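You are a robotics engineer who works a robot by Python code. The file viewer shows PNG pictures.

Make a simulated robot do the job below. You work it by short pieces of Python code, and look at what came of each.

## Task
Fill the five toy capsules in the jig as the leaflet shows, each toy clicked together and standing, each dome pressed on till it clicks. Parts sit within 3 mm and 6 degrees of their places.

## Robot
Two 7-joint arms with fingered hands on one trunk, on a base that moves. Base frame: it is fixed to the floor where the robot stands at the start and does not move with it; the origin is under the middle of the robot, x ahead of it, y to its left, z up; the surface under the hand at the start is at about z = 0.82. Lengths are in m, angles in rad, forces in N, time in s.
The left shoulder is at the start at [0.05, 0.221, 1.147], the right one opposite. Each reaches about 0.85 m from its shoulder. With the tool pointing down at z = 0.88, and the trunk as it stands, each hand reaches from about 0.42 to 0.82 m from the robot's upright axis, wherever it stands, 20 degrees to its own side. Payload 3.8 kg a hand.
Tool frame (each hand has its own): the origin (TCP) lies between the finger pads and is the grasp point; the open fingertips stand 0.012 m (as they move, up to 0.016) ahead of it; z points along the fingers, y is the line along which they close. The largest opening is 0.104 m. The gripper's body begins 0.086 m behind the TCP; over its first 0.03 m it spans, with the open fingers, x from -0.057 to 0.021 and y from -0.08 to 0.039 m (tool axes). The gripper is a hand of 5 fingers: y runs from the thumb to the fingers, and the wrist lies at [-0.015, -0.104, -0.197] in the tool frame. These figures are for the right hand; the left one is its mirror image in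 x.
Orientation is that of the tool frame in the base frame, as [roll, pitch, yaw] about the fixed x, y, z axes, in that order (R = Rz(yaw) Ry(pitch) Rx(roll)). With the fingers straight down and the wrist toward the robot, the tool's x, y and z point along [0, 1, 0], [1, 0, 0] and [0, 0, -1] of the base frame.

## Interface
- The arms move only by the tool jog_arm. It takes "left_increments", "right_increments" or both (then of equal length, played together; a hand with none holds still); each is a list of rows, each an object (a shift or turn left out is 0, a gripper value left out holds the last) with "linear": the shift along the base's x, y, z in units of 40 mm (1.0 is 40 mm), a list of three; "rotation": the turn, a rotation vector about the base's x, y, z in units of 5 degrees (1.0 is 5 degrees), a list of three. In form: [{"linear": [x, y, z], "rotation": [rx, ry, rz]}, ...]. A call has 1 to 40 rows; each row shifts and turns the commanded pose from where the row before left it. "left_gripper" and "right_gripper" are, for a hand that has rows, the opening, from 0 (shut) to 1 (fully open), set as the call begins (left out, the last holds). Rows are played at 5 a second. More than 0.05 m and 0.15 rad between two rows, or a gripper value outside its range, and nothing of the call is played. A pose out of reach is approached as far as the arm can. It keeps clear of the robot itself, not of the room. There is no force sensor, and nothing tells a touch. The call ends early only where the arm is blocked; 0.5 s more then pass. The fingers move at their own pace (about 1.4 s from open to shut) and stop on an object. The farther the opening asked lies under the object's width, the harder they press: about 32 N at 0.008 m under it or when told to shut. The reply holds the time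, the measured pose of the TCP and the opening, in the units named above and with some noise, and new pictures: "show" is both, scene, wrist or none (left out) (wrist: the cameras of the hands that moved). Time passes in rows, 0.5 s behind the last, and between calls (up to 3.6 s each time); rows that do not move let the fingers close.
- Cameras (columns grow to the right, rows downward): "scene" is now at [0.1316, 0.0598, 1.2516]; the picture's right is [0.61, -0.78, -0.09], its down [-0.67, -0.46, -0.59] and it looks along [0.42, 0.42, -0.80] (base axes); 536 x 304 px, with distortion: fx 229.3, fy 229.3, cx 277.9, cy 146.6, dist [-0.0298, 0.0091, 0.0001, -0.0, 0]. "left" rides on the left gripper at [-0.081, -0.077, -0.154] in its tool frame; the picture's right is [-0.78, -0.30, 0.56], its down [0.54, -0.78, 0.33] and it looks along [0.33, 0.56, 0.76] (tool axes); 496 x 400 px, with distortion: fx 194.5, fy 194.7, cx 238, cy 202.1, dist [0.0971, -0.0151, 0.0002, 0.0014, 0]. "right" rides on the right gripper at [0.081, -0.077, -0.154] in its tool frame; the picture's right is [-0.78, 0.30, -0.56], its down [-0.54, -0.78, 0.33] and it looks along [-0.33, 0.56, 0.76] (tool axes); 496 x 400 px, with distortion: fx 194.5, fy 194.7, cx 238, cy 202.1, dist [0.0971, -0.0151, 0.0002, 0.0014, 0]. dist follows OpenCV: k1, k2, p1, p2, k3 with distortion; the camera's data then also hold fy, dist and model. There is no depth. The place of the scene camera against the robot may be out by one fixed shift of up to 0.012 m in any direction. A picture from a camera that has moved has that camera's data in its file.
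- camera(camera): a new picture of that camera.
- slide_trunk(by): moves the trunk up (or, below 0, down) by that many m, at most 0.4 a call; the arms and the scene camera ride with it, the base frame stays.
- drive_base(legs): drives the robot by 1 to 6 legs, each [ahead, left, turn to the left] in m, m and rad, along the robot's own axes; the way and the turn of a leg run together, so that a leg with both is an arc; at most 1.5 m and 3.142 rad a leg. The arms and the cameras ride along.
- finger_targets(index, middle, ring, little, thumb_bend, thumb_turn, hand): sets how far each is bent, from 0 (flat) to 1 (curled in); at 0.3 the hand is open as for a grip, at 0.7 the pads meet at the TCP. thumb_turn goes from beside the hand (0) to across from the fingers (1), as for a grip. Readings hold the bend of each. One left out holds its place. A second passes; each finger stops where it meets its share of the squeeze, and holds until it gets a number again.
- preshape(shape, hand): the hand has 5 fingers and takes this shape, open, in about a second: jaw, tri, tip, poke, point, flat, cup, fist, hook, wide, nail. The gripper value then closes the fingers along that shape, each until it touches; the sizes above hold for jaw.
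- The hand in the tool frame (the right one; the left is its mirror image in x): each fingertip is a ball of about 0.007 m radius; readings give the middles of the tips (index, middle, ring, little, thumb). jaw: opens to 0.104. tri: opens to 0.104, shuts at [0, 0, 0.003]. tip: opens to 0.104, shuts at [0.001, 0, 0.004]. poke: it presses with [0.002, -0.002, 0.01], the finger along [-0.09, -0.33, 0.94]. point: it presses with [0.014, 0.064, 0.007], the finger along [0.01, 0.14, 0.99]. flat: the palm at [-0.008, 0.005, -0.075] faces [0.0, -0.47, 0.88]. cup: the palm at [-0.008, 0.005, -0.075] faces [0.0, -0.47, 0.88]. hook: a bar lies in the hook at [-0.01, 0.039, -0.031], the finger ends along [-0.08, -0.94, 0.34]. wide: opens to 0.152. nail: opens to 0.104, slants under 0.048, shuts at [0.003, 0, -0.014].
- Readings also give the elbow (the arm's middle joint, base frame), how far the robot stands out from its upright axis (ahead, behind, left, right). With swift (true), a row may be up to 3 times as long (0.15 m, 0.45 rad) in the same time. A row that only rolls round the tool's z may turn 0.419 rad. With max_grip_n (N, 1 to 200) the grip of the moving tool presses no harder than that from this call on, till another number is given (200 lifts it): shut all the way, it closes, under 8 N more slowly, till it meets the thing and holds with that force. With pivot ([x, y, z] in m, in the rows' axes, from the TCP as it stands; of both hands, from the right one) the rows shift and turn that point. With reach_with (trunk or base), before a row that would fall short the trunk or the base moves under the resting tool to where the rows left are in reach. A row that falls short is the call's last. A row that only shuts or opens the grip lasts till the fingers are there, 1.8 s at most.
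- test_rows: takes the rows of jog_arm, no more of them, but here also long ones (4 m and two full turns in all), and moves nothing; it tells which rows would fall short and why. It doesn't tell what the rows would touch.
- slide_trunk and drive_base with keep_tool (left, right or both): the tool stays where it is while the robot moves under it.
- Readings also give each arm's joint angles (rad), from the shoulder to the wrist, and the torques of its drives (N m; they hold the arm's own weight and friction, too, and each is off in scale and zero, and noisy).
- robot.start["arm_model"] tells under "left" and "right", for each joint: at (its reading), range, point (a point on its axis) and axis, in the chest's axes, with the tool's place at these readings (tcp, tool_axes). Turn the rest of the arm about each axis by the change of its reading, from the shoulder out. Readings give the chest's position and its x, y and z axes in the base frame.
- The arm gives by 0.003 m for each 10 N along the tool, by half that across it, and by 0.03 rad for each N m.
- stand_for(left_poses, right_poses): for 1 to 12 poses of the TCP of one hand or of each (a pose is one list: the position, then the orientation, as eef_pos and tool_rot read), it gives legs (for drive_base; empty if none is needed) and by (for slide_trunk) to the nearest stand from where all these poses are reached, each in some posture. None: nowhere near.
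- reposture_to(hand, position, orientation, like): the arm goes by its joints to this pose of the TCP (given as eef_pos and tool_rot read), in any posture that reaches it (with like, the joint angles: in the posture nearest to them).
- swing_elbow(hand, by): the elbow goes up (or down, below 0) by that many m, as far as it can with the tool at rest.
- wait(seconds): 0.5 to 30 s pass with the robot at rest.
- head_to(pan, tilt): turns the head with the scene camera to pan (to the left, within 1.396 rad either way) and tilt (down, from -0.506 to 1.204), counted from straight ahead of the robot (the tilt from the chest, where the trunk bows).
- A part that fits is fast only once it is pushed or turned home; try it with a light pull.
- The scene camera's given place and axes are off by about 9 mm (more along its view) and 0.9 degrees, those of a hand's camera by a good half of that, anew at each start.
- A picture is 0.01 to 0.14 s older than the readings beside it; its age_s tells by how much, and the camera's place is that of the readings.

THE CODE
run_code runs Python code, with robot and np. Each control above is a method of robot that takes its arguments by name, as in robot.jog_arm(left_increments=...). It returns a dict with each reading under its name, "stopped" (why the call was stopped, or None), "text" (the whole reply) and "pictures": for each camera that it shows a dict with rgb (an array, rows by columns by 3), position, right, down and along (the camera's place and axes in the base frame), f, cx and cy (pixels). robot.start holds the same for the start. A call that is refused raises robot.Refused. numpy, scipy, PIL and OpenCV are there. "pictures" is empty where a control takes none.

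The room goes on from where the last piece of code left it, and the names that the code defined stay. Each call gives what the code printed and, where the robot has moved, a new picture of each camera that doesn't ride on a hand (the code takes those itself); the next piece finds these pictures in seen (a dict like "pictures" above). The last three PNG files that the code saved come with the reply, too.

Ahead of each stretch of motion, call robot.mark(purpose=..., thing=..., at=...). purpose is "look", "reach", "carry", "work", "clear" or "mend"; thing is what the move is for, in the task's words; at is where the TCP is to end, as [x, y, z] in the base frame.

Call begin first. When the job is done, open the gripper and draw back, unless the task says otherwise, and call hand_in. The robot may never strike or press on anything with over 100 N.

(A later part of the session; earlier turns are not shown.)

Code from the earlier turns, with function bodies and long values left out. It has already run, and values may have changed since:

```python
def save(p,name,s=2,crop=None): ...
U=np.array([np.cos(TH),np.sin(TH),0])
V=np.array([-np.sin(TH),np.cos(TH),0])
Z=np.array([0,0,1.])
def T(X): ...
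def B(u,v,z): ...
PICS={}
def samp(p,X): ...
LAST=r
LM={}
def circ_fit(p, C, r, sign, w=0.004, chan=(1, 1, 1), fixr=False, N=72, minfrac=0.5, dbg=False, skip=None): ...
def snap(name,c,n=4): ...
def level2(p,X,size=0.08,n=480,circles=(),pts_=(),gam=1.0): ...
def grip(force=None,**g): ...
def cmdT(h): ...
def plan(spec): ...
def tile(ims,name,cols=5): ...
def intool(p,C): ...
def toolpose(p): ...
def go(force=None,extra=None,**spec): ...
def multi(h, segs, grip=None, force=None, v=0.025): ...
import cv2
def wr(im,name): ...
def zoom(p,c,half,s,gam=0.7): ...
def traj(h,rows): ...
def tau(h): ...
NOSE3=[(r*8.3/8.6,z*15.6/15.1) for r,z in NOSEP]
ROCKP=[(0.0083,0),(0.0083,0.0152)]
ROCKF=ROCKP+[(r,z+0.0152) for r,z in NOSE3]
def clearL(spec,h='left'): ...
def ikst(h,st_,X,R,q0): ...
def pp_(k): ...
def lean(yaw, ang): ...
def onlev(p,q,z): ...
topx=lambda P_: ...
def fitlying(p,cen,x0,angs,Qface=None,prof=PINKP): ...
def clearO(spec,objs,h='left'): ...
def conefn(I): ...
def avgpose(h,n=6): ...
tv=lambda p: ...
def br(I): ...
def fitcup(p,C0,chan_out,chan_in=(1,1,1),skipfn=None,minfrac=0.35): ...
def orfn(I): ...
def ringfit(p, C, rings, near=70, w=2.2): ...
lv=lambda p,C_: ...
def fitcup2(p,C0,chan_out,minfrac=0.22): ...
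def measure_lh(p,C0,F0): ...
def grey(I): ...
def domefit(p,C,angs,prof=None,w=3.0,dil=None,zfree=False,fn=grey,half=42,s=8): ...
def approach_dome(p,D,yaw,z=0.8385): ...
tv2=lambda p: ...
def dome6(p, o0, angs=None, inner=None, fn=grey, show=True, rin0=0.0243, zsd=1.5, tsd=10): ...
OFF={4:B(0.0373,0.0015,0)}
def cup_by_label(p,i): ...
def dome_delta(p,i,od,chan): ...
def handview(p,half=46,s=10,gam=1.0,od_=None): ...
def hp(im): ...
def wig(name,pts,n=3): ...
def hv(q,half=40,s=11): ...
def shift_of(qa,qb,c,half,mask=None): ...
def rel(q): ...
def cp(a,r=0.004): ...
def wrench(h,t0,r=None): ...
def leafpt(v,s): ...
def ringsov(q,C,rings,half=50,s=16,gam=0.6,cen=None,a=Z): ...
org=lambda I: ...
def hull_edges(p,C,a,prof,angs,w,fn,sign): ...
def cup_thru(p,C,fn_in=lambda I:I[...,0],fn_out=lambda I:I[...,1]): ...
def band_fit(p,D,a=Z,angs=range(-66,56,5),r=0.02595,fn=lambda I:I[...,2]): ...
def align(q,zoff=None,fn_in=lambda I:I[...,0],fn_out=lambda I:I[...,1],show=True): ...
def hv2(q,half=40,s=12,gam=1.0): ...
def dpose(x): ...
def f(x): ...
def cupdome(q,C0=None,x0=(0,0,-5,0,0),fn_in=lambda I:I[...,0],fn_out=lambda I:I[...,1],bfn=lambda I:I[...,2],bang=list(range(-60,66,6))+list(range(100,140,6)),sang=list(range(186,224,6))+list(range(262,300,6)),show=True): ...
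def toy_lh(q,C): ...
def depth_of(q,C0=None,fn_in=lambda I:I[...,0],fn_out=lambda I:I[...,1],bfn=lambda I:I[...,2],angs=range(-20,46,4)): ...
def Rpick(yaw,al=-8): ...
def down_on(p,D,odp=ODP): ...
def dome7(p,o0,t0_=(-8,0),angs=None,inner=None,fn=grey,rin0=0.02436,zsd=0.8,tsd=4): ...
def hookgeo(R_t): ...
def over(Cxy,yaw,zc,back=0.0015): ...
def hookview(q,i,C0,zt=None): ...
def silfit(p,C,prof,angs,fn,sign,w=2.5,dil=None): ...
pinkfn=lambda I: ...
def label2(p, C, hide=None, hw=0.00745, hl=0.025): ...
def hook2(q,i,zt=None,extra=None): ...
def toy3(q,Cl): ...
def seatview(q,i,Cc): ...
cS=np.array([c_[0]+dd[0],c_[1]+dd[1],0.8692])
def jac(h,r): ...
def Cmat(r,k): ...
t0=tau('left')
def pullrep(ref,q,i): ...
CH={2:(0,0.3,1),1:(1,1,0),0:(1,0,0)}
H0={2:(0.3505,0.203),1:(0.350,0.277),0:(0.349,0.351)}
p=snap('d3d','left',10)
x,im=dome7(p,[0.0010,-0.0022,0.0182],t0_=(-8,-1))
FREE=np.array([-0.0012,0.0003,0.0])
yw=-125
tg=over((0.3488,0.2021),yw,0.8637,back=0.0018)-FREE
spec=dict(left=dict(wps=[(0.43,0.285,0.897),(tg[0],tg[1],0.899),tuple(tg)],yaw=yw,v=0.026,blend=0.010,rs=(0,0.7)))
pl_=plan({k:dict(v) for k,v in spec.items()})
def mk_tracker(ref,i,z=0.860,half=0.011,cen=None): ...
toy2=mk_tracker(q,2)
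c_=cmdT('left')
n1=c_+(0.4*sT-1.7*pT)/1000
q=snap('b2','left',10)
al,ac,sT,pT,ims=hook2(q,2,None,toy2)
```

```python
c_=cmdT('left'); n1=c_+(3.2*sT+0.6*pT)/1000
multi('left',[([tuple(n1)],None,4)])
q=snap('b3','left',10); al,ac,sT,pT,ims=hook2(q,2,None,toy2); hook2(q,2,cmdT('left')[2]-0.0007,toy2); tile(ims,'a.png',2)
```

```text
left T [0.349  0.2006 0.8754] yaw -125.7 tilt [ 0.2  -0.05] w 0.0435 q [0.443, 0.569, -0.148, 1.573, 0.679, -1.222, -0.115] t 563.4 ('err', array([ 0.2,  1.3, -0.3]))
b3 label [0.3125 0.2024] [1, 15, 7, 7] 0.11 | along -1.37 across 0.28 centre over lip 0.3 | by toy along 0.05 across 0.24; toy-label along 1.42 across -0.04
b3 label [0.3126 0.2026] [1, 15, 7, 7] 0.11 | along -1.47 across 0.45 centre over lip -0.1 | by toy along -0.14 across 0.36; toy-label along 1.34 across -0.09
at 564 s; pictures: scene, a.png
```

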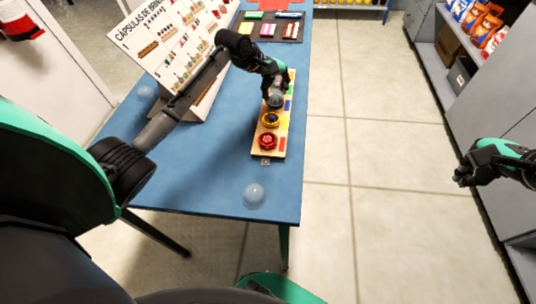

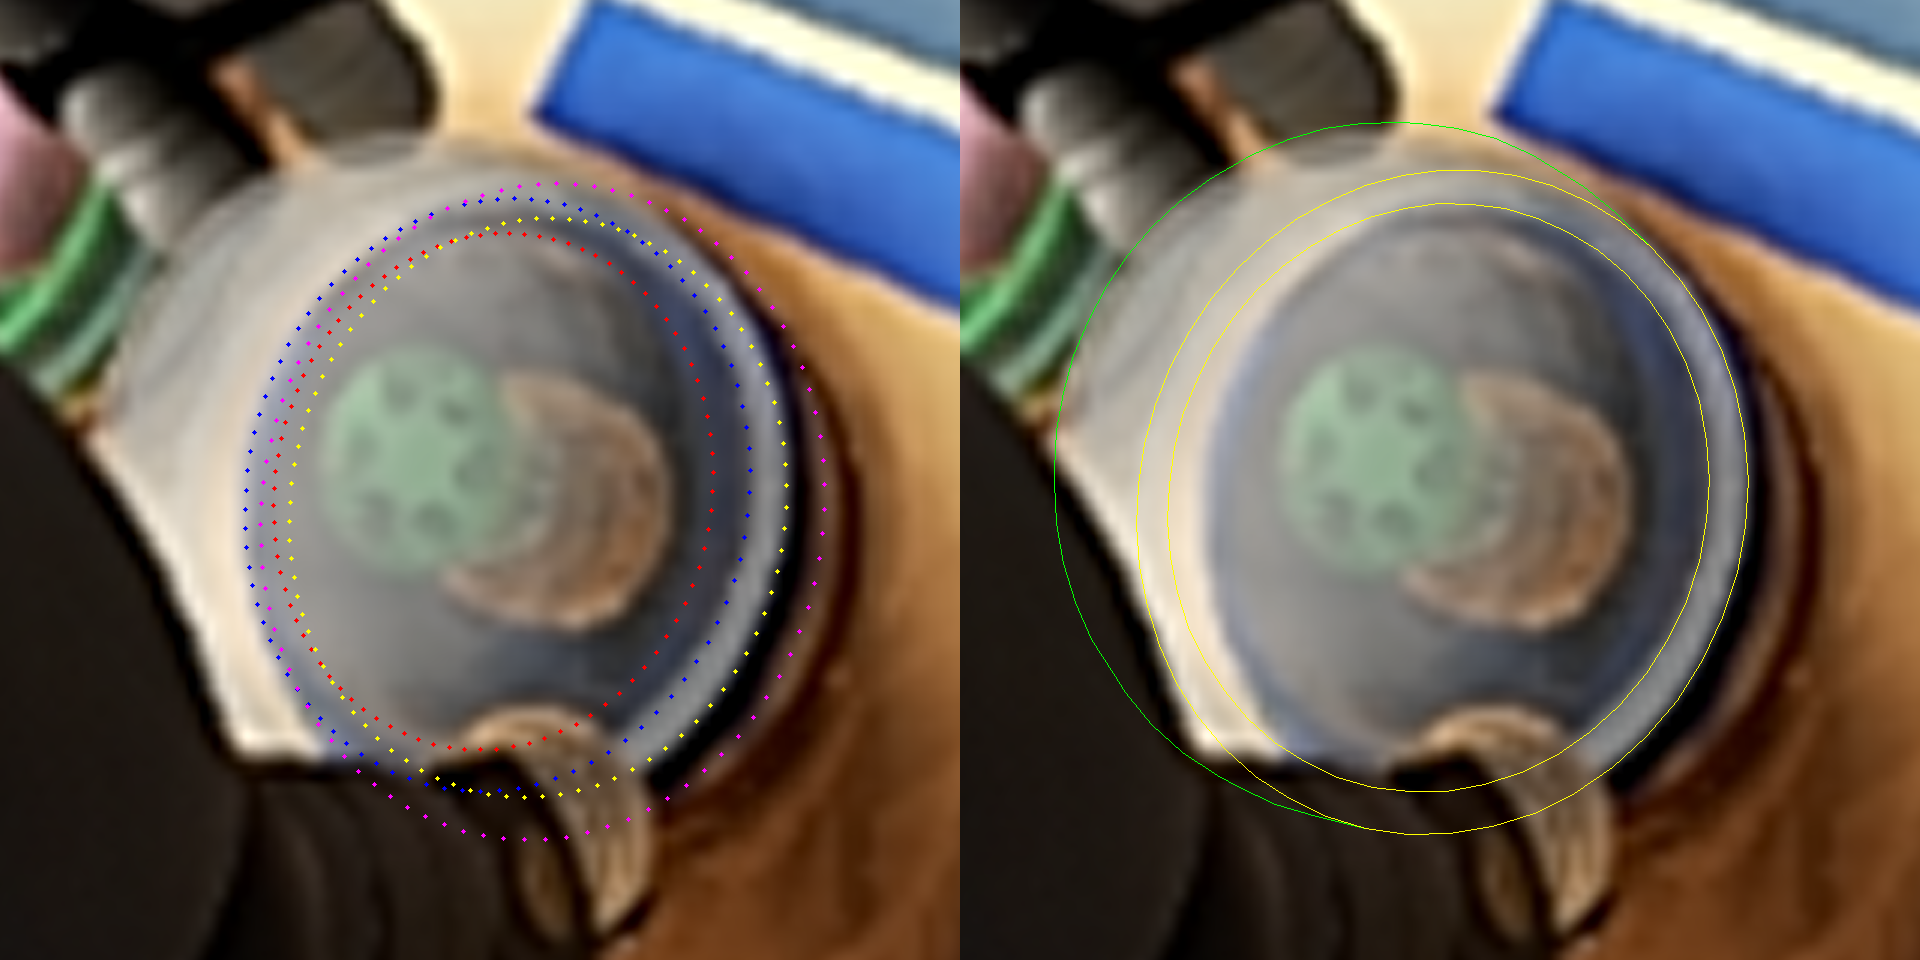

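```python
Cc=toy2(q,np.r_[(label2(q,LM['l2'])[0]+OFF[2])[:2],0.857])
grip(force=4,left=0.57)
q=snap('b4','left',12); Cc=toy2(q,Cc); tile(seatview(q,2,Cc),'a.png',2)
```

```text
left T [0.3489 0.2007 0.8755] yaw -125.7 tilt [ 0.21 -0.06] w 0.0598 q [0.442, 0.569, -0.148, 1.576, 0.679, -1.222, -0.115] t 565.1 ('err', array([ 0.2,  1.4, -0.2]))
   tips [[-0.0089, 0.0374, 0.0037], [0.0075, 0.0362, 0.0037], [-0.0001, -0.0385, 0.0031]]
cup [0.3513 0.2014 0.857 ] in tool [ 1.48 -1.89 18.5 ]
at 565 s; pictures: scene, a.png
```

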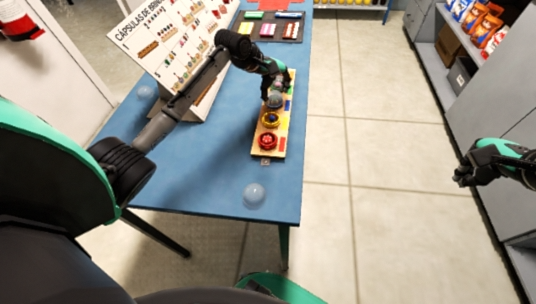

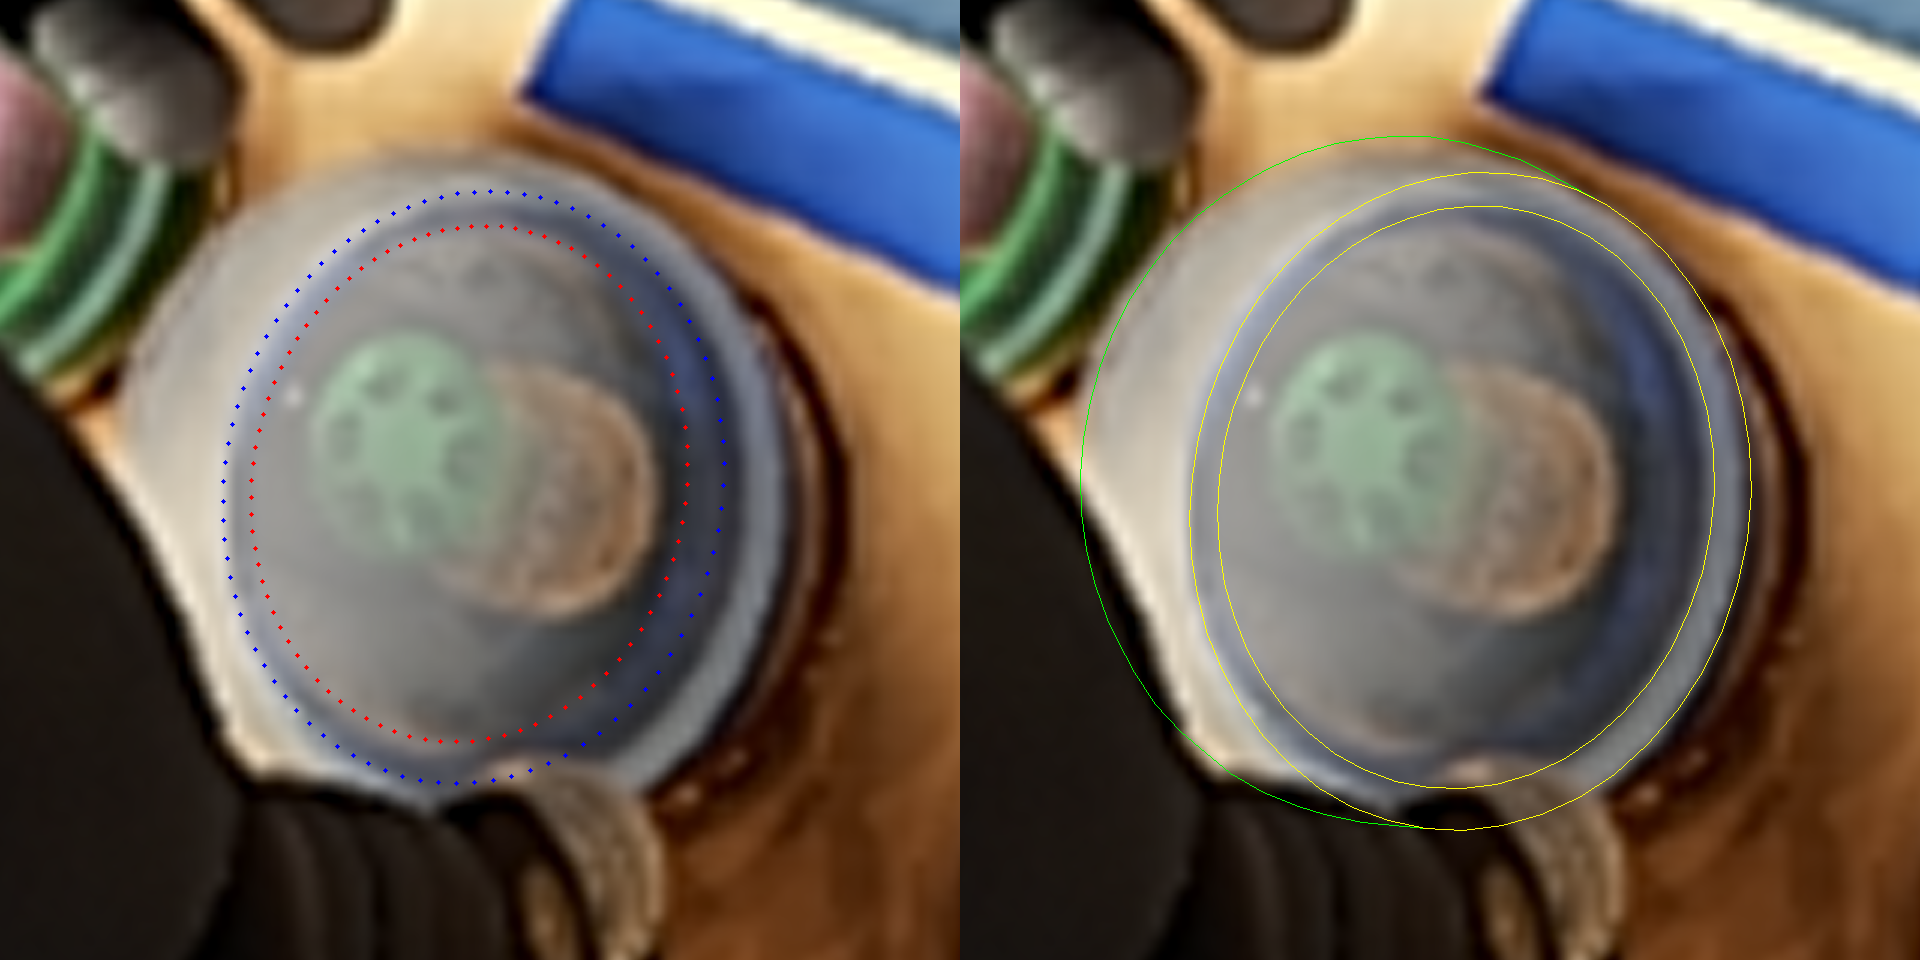

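```python
def regrip_press(q,Cc,i,tr,tag,comp,over=0.020):
    global cS,t0
    t_,R_t=toolpose(q); c_=cmdT('left'); ct=intool(q,Cc)*1000
    dd=T(R_t@np.r_[ct[:2]-np.array([-0.3,-1.3]),0])/1000
    cS=np.array([c_[0]+dd[0],c_[1]+dd[1],0.8694])
    multi('left',[([(cS[0],cS[1],c_[2]-0.002),tuple(cS)],None,3)])
    q=snap(tag+'a','left',6); Cc=tr(q,Cc); ct=intool(q,Cc)*1000; print('cup in tool',ct.round(2))
    if np.linalg.norm(ct[:2]-[-0.3,-1.3])>1.8: print('off centre, stopped'); return q,None,Cc
    t0=tau('left'); grip(force=4,left=0); qd=snap(tag+'b','left',6)
    multi('left',[([tuple(cS+comp*0.002)],None,3),([tuple(cS+comp*over)],None,6)],grip=0,force=18)
    q=snap(tag+'c','left',8); print('force',wrench('left',t0)[0]); return qd,q,Cc
qd,q,Cc=regrip_press(q,Cc,2,toy2,'b5',np.array([0.15,0.10,-1.]),0.019)
tile([hv2(qd)]+([hv2(q)] if q else []),'a.png',2)
```

```text
left T [0.3489 0.2012 0.8677] yaw -125.7 tilt [0.25 0.02] w 0.0598 q [0.435, 0.567, -0.148, 1.562, 0.679, -1.204, -0.122] t 566.0 ('err', array([-1.6,  2.5, -1.7]))
cup in tool [-2.01 -3.5  10.75]
off centre, stopped
at 566 s; pictures: scene, a.png
```

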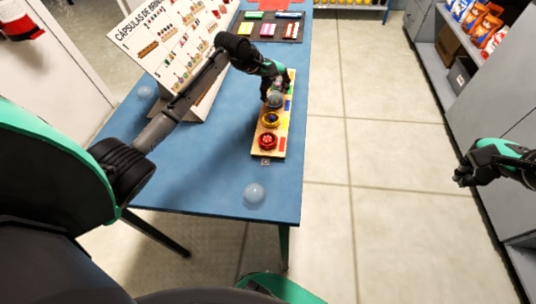

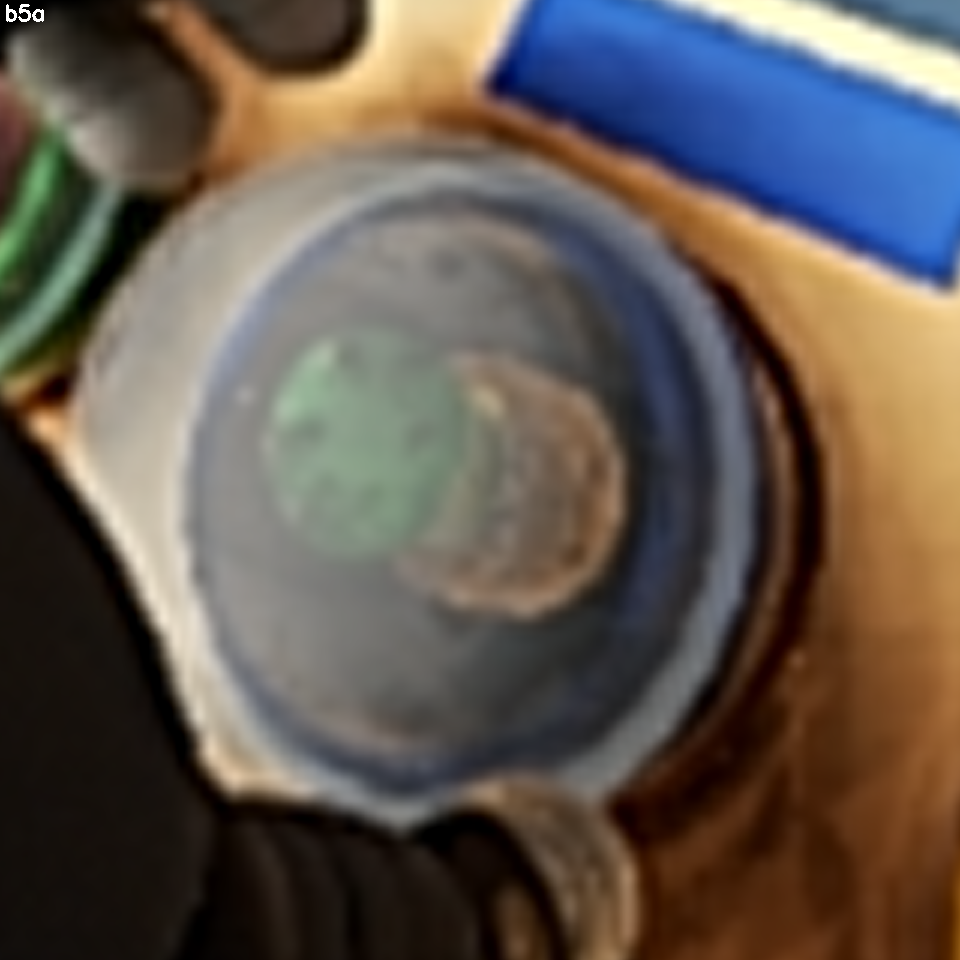

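```python
def dome_seated(q,zt=None):
    t_,R_t=toolpose(q); zt=t_[2] if zt is None else zt
    D0=t_+R_t@np.array([-0.0003,-0.0015,zt-0.8515])
    D,rms,Q=band_fit(q,D0,angs=range(-56,52,4),fn=lambda I:I.mean(-1)*0.3+I.min(-1)); return D,rms
for n in ['g6','g7','b4','b5a']:
    D,rms=dome_seated(PICS[n],{'b4':0.8754}.get(n,0.8688)); print(n,(intool(PICS[n],D)*1000).round(2),round(rms,2))
print(LAST['left_fingertips'])
```

```text
g6 [ 0.04 -1.64 17.3 ] 0.1
g7 [-1.6   0.37 17.3 ] 0.37
b4 [ 1.98 -2.14 23.91] 0.18
b5a [-0.81 -2.4  17.3 ] 0.18
[[-0.0089, 0.0374, 0.0037], [0.0075, 0.0362, 0.0037], [0.0251, -0.0068, -0.0549], [0.0356, -0.009, -0.0608], [-0.0001, -0.0385, 0.0031]]
at 566 s; pictures: none, as the robot has not moved
```

```python
def grip_press(tag,comp,over):
    global t0
    t0=tau('left'); grip(force=4,left=0); qd=snap(tag+'b','left',6)
    multi('left',[([tuple(cS+comp*0.002)],None,3),([tuple(cS+comp*over)],None,6)],grip=0,force=18)
    q=snap(tag+'c','left',8); print('force',wrench('left',t0)[0]); return qd,q
qd,q=grip_press('b5',np.array([0.13,0.10,-1.]),0.019)
tile([hv2(qd),hv2(q)],'a.png',2)
```

```text
left T [0.3488 0.2011 0.868 ] yaw -125.7 tilt [ 0.25 -0.01] w 0.0491 q [0.435, 0.567, -0.148, 1.564, 0.679, -1.204, -0.122] t 567.2 ('err', array([-1.8,  2.3, -1.4]))
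   tips [[-0.0086, 0.031, 0.0031], [0.0092, 0.0305, 0.0039], [-0.0003, -0.0325, 0.0027]]
left T [0.3505 0.2012 0.8642] yaw -125.7 tilt [-0.29 -0.79] w 0.0437 q [0.426, 0.565, -0.145, 1.552, 0.686, -1.176, -0.134] t 569.2 ('err', array([-2.5,  0.6, 13.8]))
force [-0.7  1.1 22.4]
at 569 s; pictures: scene, a.png
```

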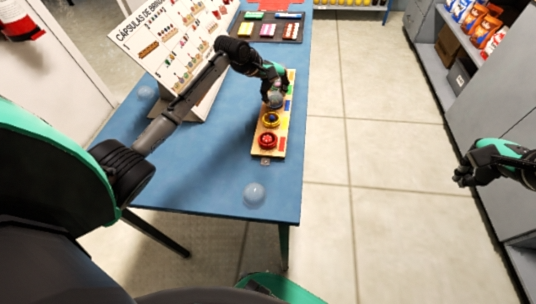

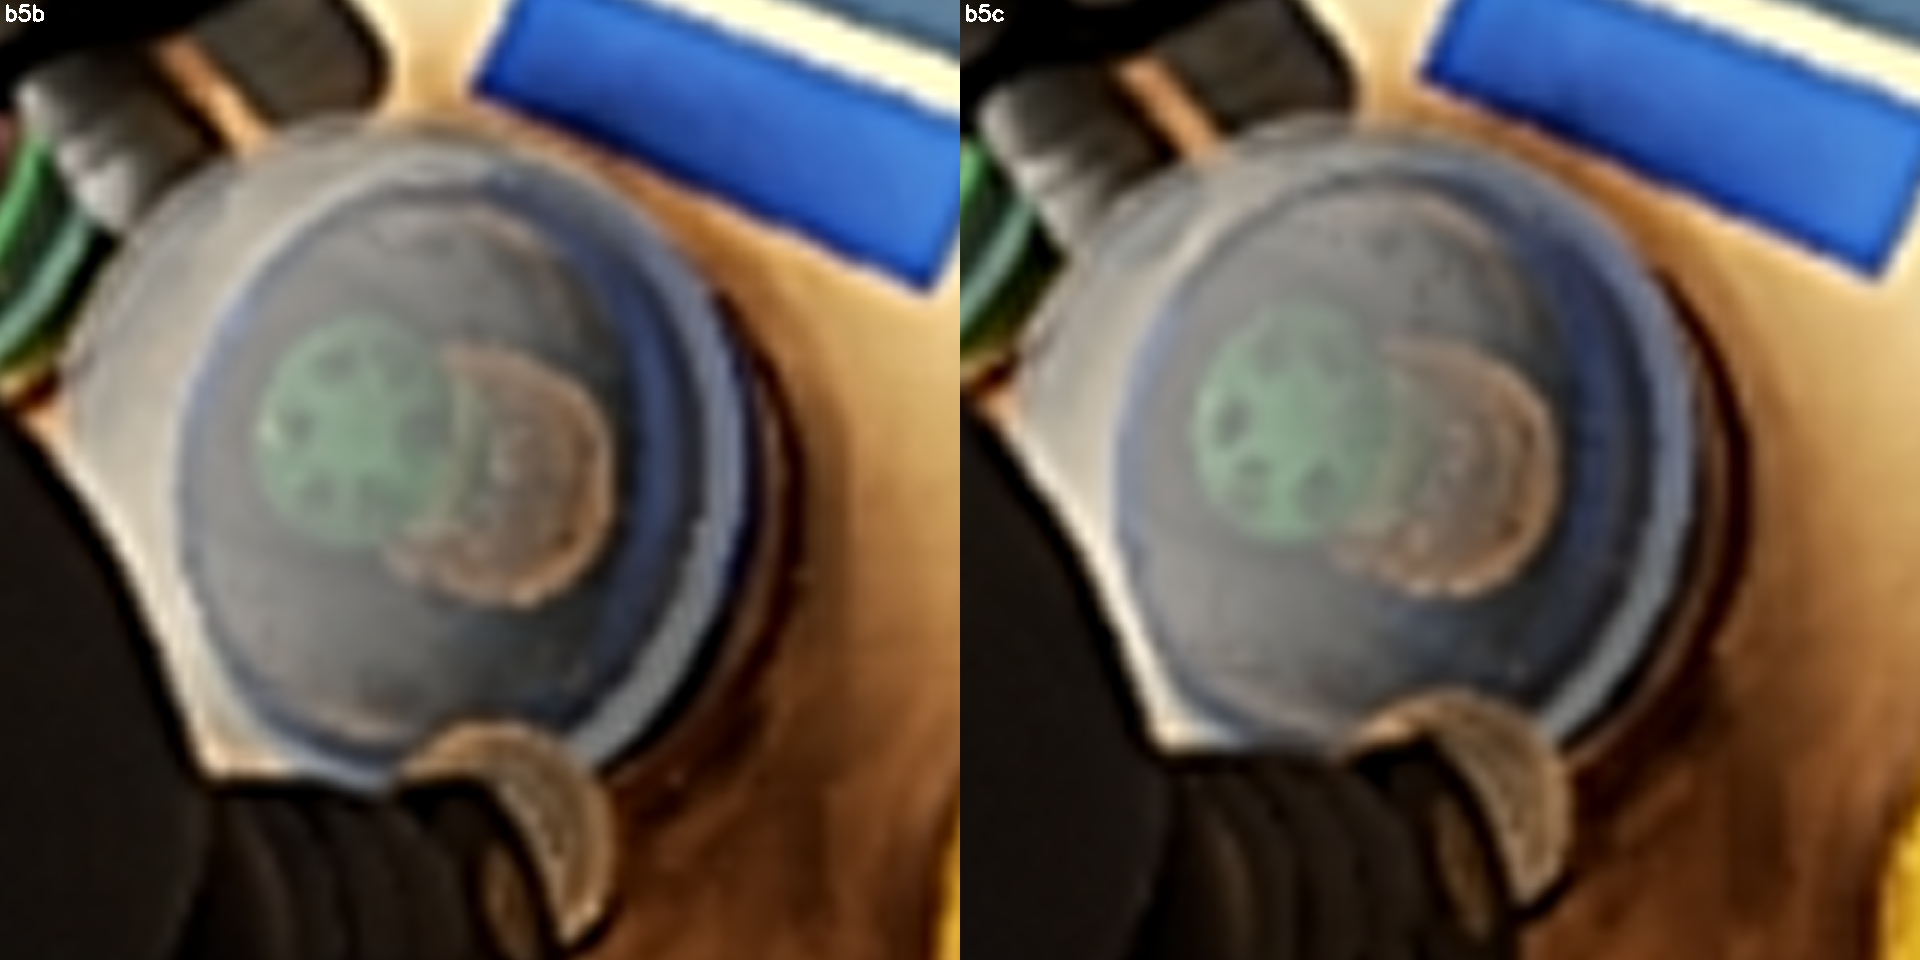

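```python
comp=np.array([0.13,0.10,-1.])
multi('left',[([tuple(cS+comp*0.022)],None,1),([tuple(cS+comp*0.022+[0,0,1e-6])],None,1),([tuple(cS+[0,0,0.0002])],None,6),([tuple(cS+[0,0,0.0055])],None,4)])
q=snap('b6','left',8); pullrep(qd,q,2)
tile([hv2(qd),hv2(q)],'a.png',2)
```

```text
left T [0.351  0.1994 0.8738] yaw -125.7 tilt [0.07 0.13] w 0.0429 q [0.443, 0.574, -0.145, 1.567, 0.689, -1.218, -0.12] t 571.9 ('err', array([ 0.5,  0.7, -1.1]))
b6 toy px [-0.79 -0.44] label px [2.59 0.53] TCP rise mm 5.8
at 572 s; pictures: scene, a.png
```

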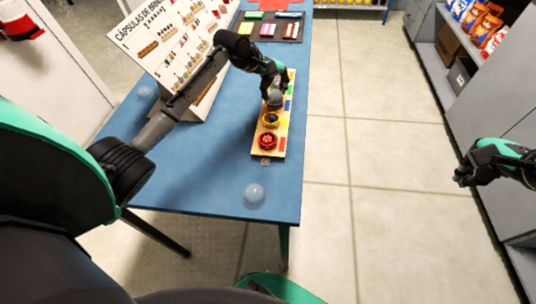

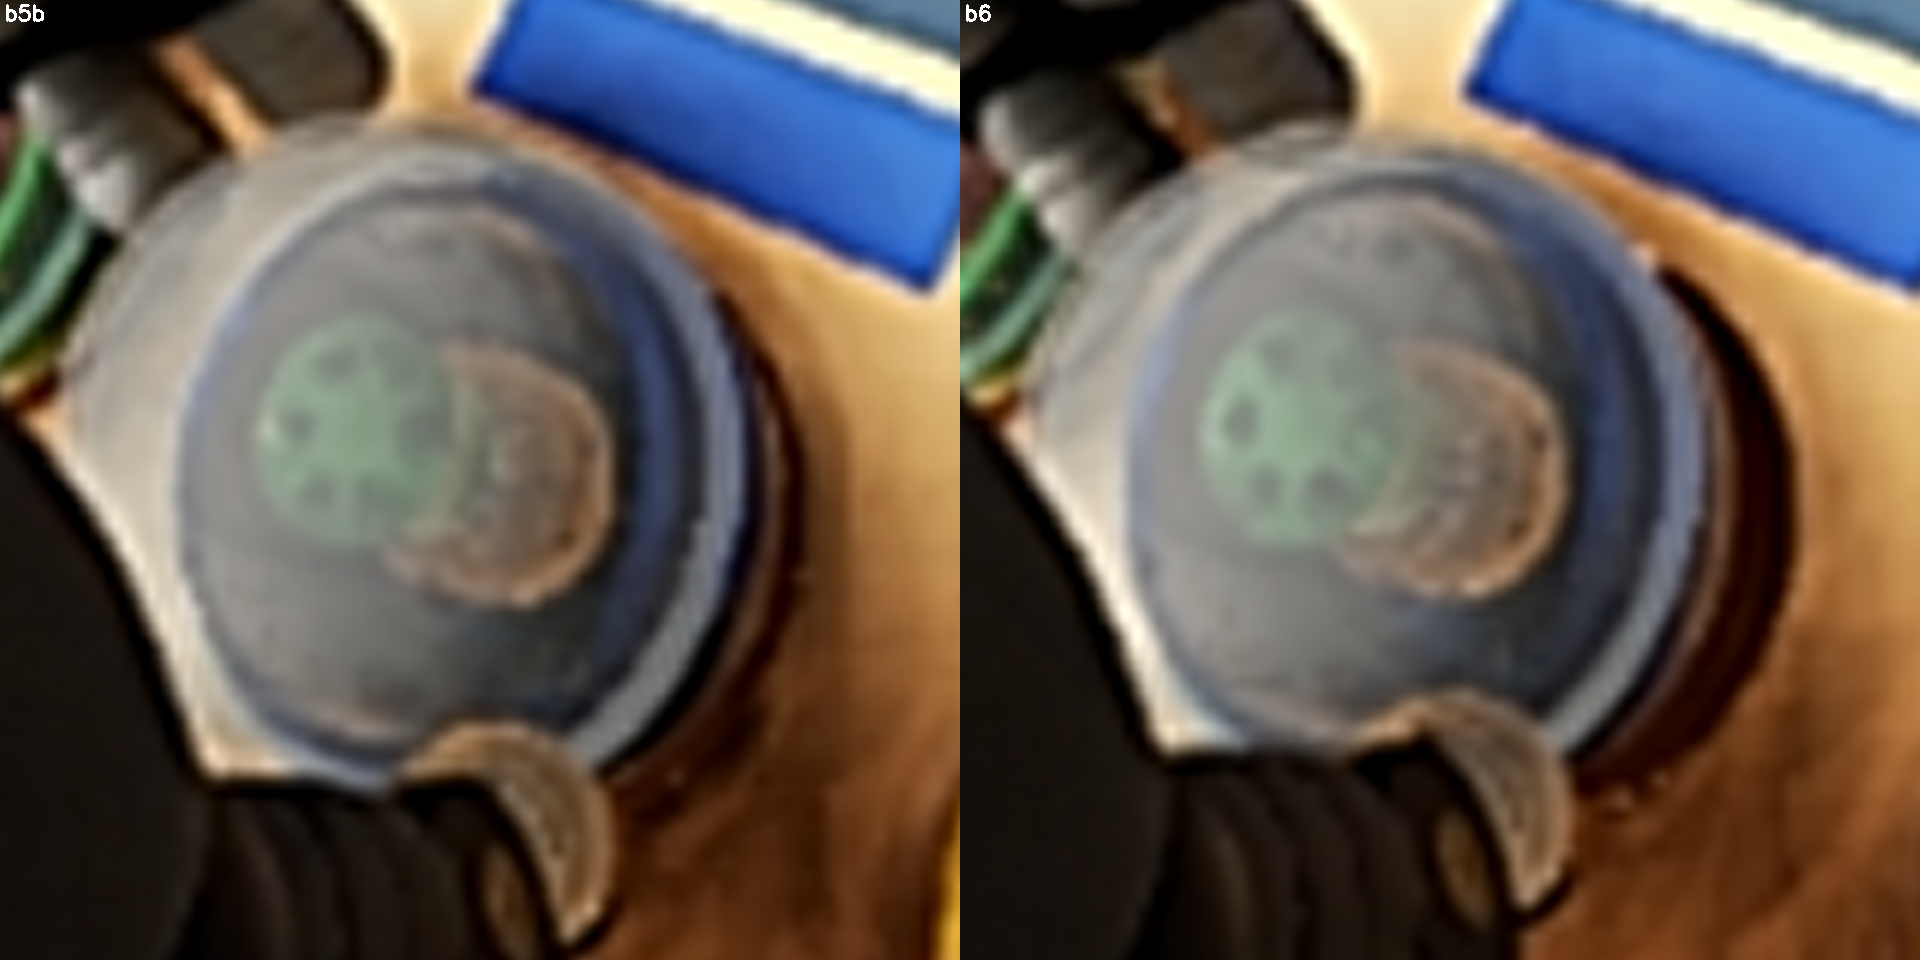

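```python
robot.mark(purpose='clear',thing='blue capsule',at=[float(x) for x in B(cS[0],cS[1],0.905)])
multi('left',[([(cS[0]-0.0010,cS[1]+0.0010,0.8688)],None,5)],grip=0,force=4)
grip(force=4,left=0.60)
q=snap('b7','left',10); D,rms=dome_seated(q); Cc=D+Z*0.0055; tile(seatview(q,2,Cc),'a.png',2); print('pocket-label',T(Cc-label2(q,LM['l2'])[0]))
for i in (1,0):
    for n in ['b1','b2','b3','b4','b5a','b6','b7','d3d','d2d']:
        p_=PICS[n]
        try:
            b=circ_fit(p_,B(*H0[i],0.857),0.0212,1,w=0.003,chan=CH[i],minfrac=0.3,fixr=True); l=label2(p_,LM['l%d'%i])
        except Exception as e: continue
        if b is None or l is None: continue
        print(i,n,T(b[0]),'off',(T(b[0]-l[0])[:2]*1000).round(2),np.round(b[2:],4),l[1:])
save(q,'b.png',2)
```

```text
left T [0.3494 0.2007 0.867 ] yaw -125.7 tilt [0.03 0.18] w 0.0452 q [0.435, 0.569, -0.148, 1.564, 0.684, -1.206, -0.122] t 573.3 ('err', array([-0.1,  0.9, -1.8]))
left T [0.3494 0.2006 0.8671] yaw -125.7 tilt [0.03 0.17] w 0.062 q [0.435, 0.569, -0.148, 1.564, 0.684, -1.206, -0.122] t 574.8 ('err', array([-0.1,  0.8, -1.7]))
   tips [[-0.0081, 0.038, 0.004], [0.0089, 0.0379, 0.0038], [-0.0003, -0.0395, 0.003]]
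cup [0.3494 0.2035 0.857 ] in tool [-1.68 -2.38 10.09]
pocket-label [0.038  0.0012 0.0196]
1 b1 [0.3488 0.2785 0.857 ] off [38.3   0.64] [0.0002 0.9861] ([15, 15, 7, 7], 0.08)
1 b2 [0.3502 0.2764 0.857 ] off [38.46  0.57] [0.0001 1.    ] ([15, 15, 7, 7], 0.09)
1 b3 [0.3503 0.2784 0.857 ] off [38.67  0.49] [0.0001 1.    ] ([15, 15, 7, 7], 0.09)
1 b4 [0.35  0.278 0.857] off [38.74  0.48] [0.0002 1.    ] ([15, 15, 7, 7], 0.1)
1 b5a [0.3475 0.2802 0.857 ] off [38.11  5.14] [0.0002 1.    ] ([14, 14, 0, 0], 0.11)
1 b6 [0.3496 0.2776 0.857 ] off [38.65  0.53] [0.0001 1.    ] ([15, 15, 7, 7], 0.1)
1 b7 [0.349  0.2778 0.857 ] off [38.39  0.57] [0.0001 1.    ] ([15, 15, 7, 7], 0.08)
1 d3d [0.348  0.2763 0.857 ] off [38.5   0.92] [0.0002 0.9861] ([8, 15, 7, 6], 0.27)
1 d2d [0.3484 0.2771 0.857 ] off [38.89  0.99] [0.0002 1.    ] ([14, 15, 7, 7], 0.23)
0 b1 [0.3475 0.3522 0.857 ] off [37.66 -0.64] [0.0001 0.3889] ([7, 6, 0, 7], 0.1)
0 b2 [0.3488 0.3502 0.857 ] off [37.68 -0.73] [0.0001 0.3333] ([6, 5, 0, 7], 0.08)
0 b3 [0.349  0.3525 0.857 ] off [37.88  1.97] [0.0001 0.3194] ([6, 5, 0, 0], 0.05)
0 b4 [0.3487 0.3522 0.857 ] off [37.9  -0.74] [0.0001 0.3333] ([5, 4, 0, 7], 0.06)
0 b6 [0.3483 0.3517 0.857 ] off [37.88 -0.75] [0.0001 0.3194] ([5, 4, 0, 7], 0.07)
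0 b7 [0.3478 0.3514 0.857 ] off [37.7 -0.8] [0.0001 0.3056] ([5, 4, 0, 7], 0.07)
0 d3d [0.3469 0.3508 0.857 ] off [38.91 -0.21] [0.0002 1.    ] ([9, 15, 7, 7], 0.24)
0 d2d [0.3477 0.3514 0.857 ] off [38.34 -0.24] [0.0001 1.    ] ([10, 10, 0, 7], 0.3)
at 575 s; pictures: scene, a.png, b.png
```

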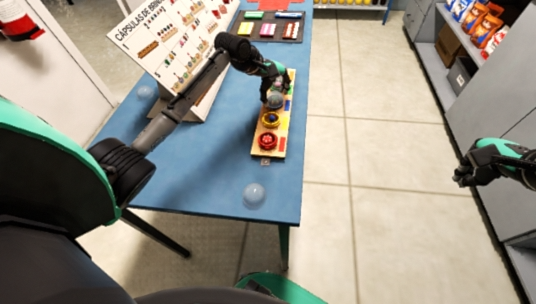

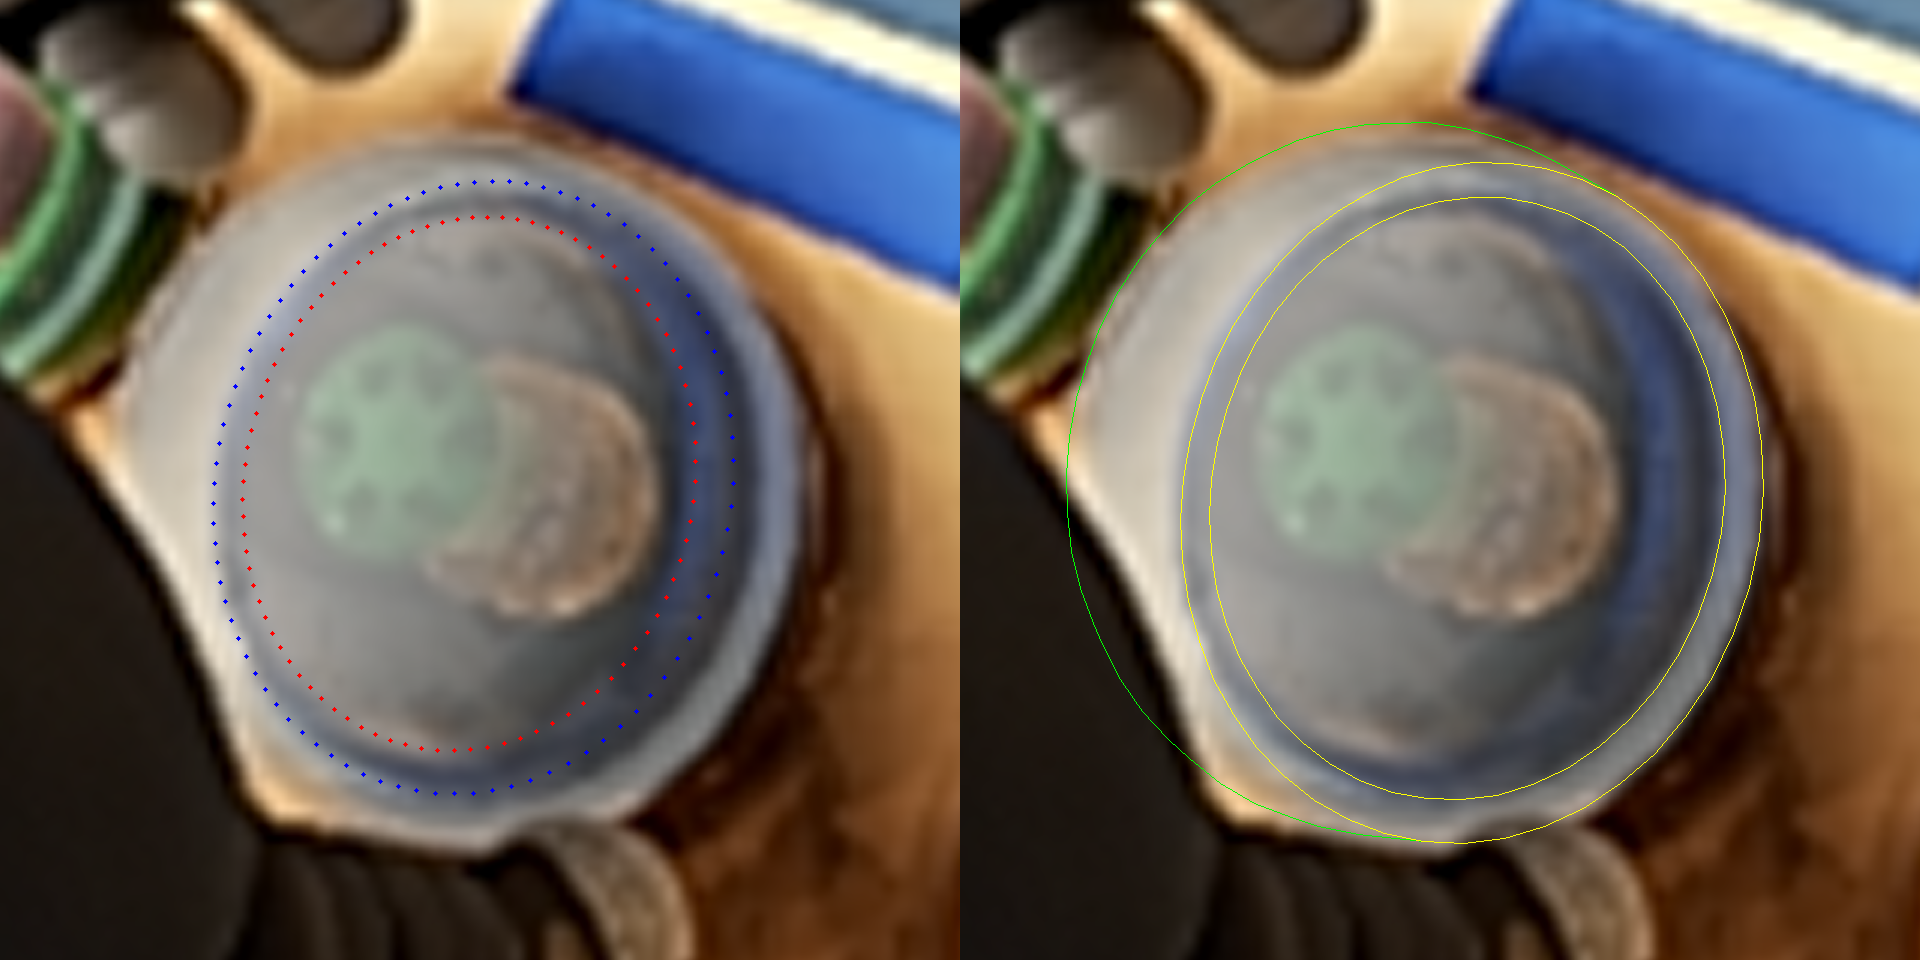

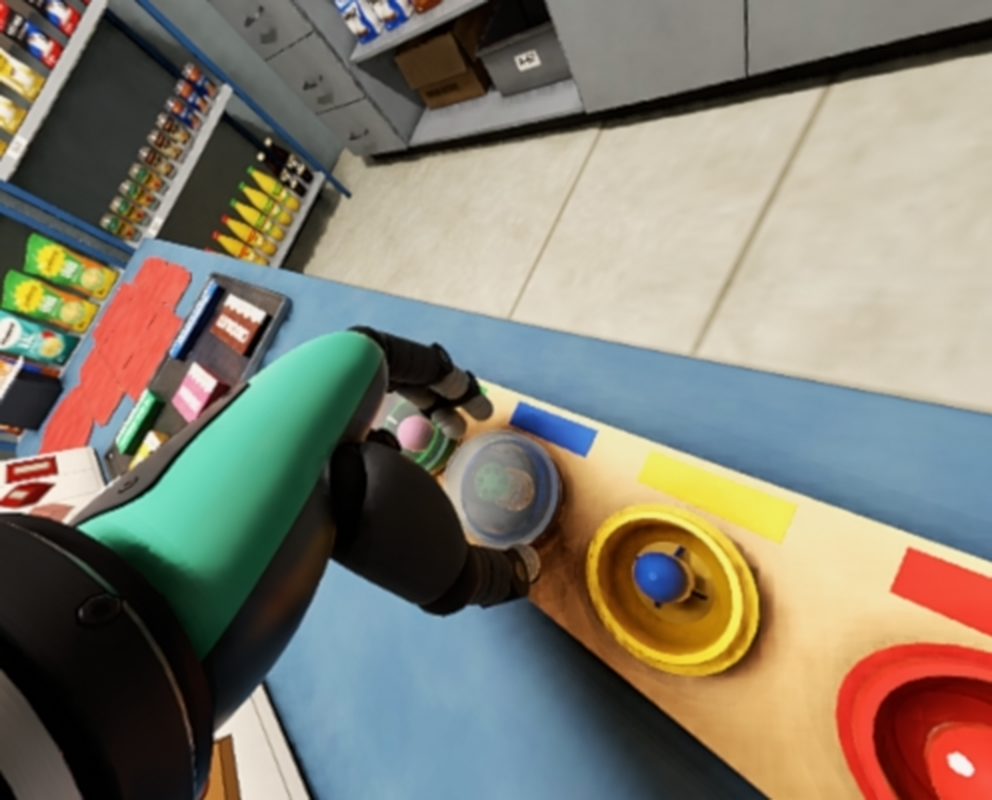

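```python
OFF[1]=B(0.0385,0.00055,0)
print(ROCKP,ROCKF,NOSE3)
q=PICS['b7']; b=circ_fit(q,B(*H0[1],0.857),0.0212,1,w=0.003,chan=CH[1],minfrac=0.3,fixr=True); Cy=b[0]
im1=level2(q,np.r_[Cy[:2],0.836],size=0.06,n=900,gam=0.7,circles=[(np.r_[Cy[:2],0.836],0.003),(np.r_[Cy[:2],0.836],0.012)])
im2=level2(q,np.r_[Cy[:2],0.852],size=0.06,n=900,gam=0.7,circles=[(np.r_[Cy[:2],0.852],0.003),(np.r_[Cy[:2],0.852],0.008),(Cy,0.0212,(0,255,255))])
tile([im1,im2],'a.png',2)
im,_=zoom(PICS['R13'],np.array([257,138]),50,16,1.0); wr(im,'b.png')
```

```text
[(0.0083, 0), (0.0083, 0.0152)] [(0.0083, 0), (0.0083, 0.0152), (0.008259983492920939, 0.0152), (0.008259983492920939, 0.019786837801133775), (0.007831010294894617, 0.022113560405623674), (0.007029726755784981, 0.023837897149078788), (0.00598145498965365, 0.025390108613066936), (0.004731717283675066, 0.026840141795732898), (0.0033070264063946825, 0.02821864393490118), (0.0017253676828933797, 0.029542698924392062), (1.9302325581395353e-05, 0.030823126205939404)] [(0.008259983492920939, 0.0), (0.008259983492920939, 0.0045868378011337755), (0.007831010294894617, 0.006913560405623674), (0.007029726755784981, 0.008637897149078788), (0.00598145498965365, 0.010190108613066936), (0.004731717283675066, 0.011640141795732898), (0.0033070264063946825, 0.01301864393490118), (0.0017253676828933797, 0.014342698924392062), (1.9302325581395353e-05, 0.015623126205939402)]
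at 575 s; pictures: a.png, b.png
```

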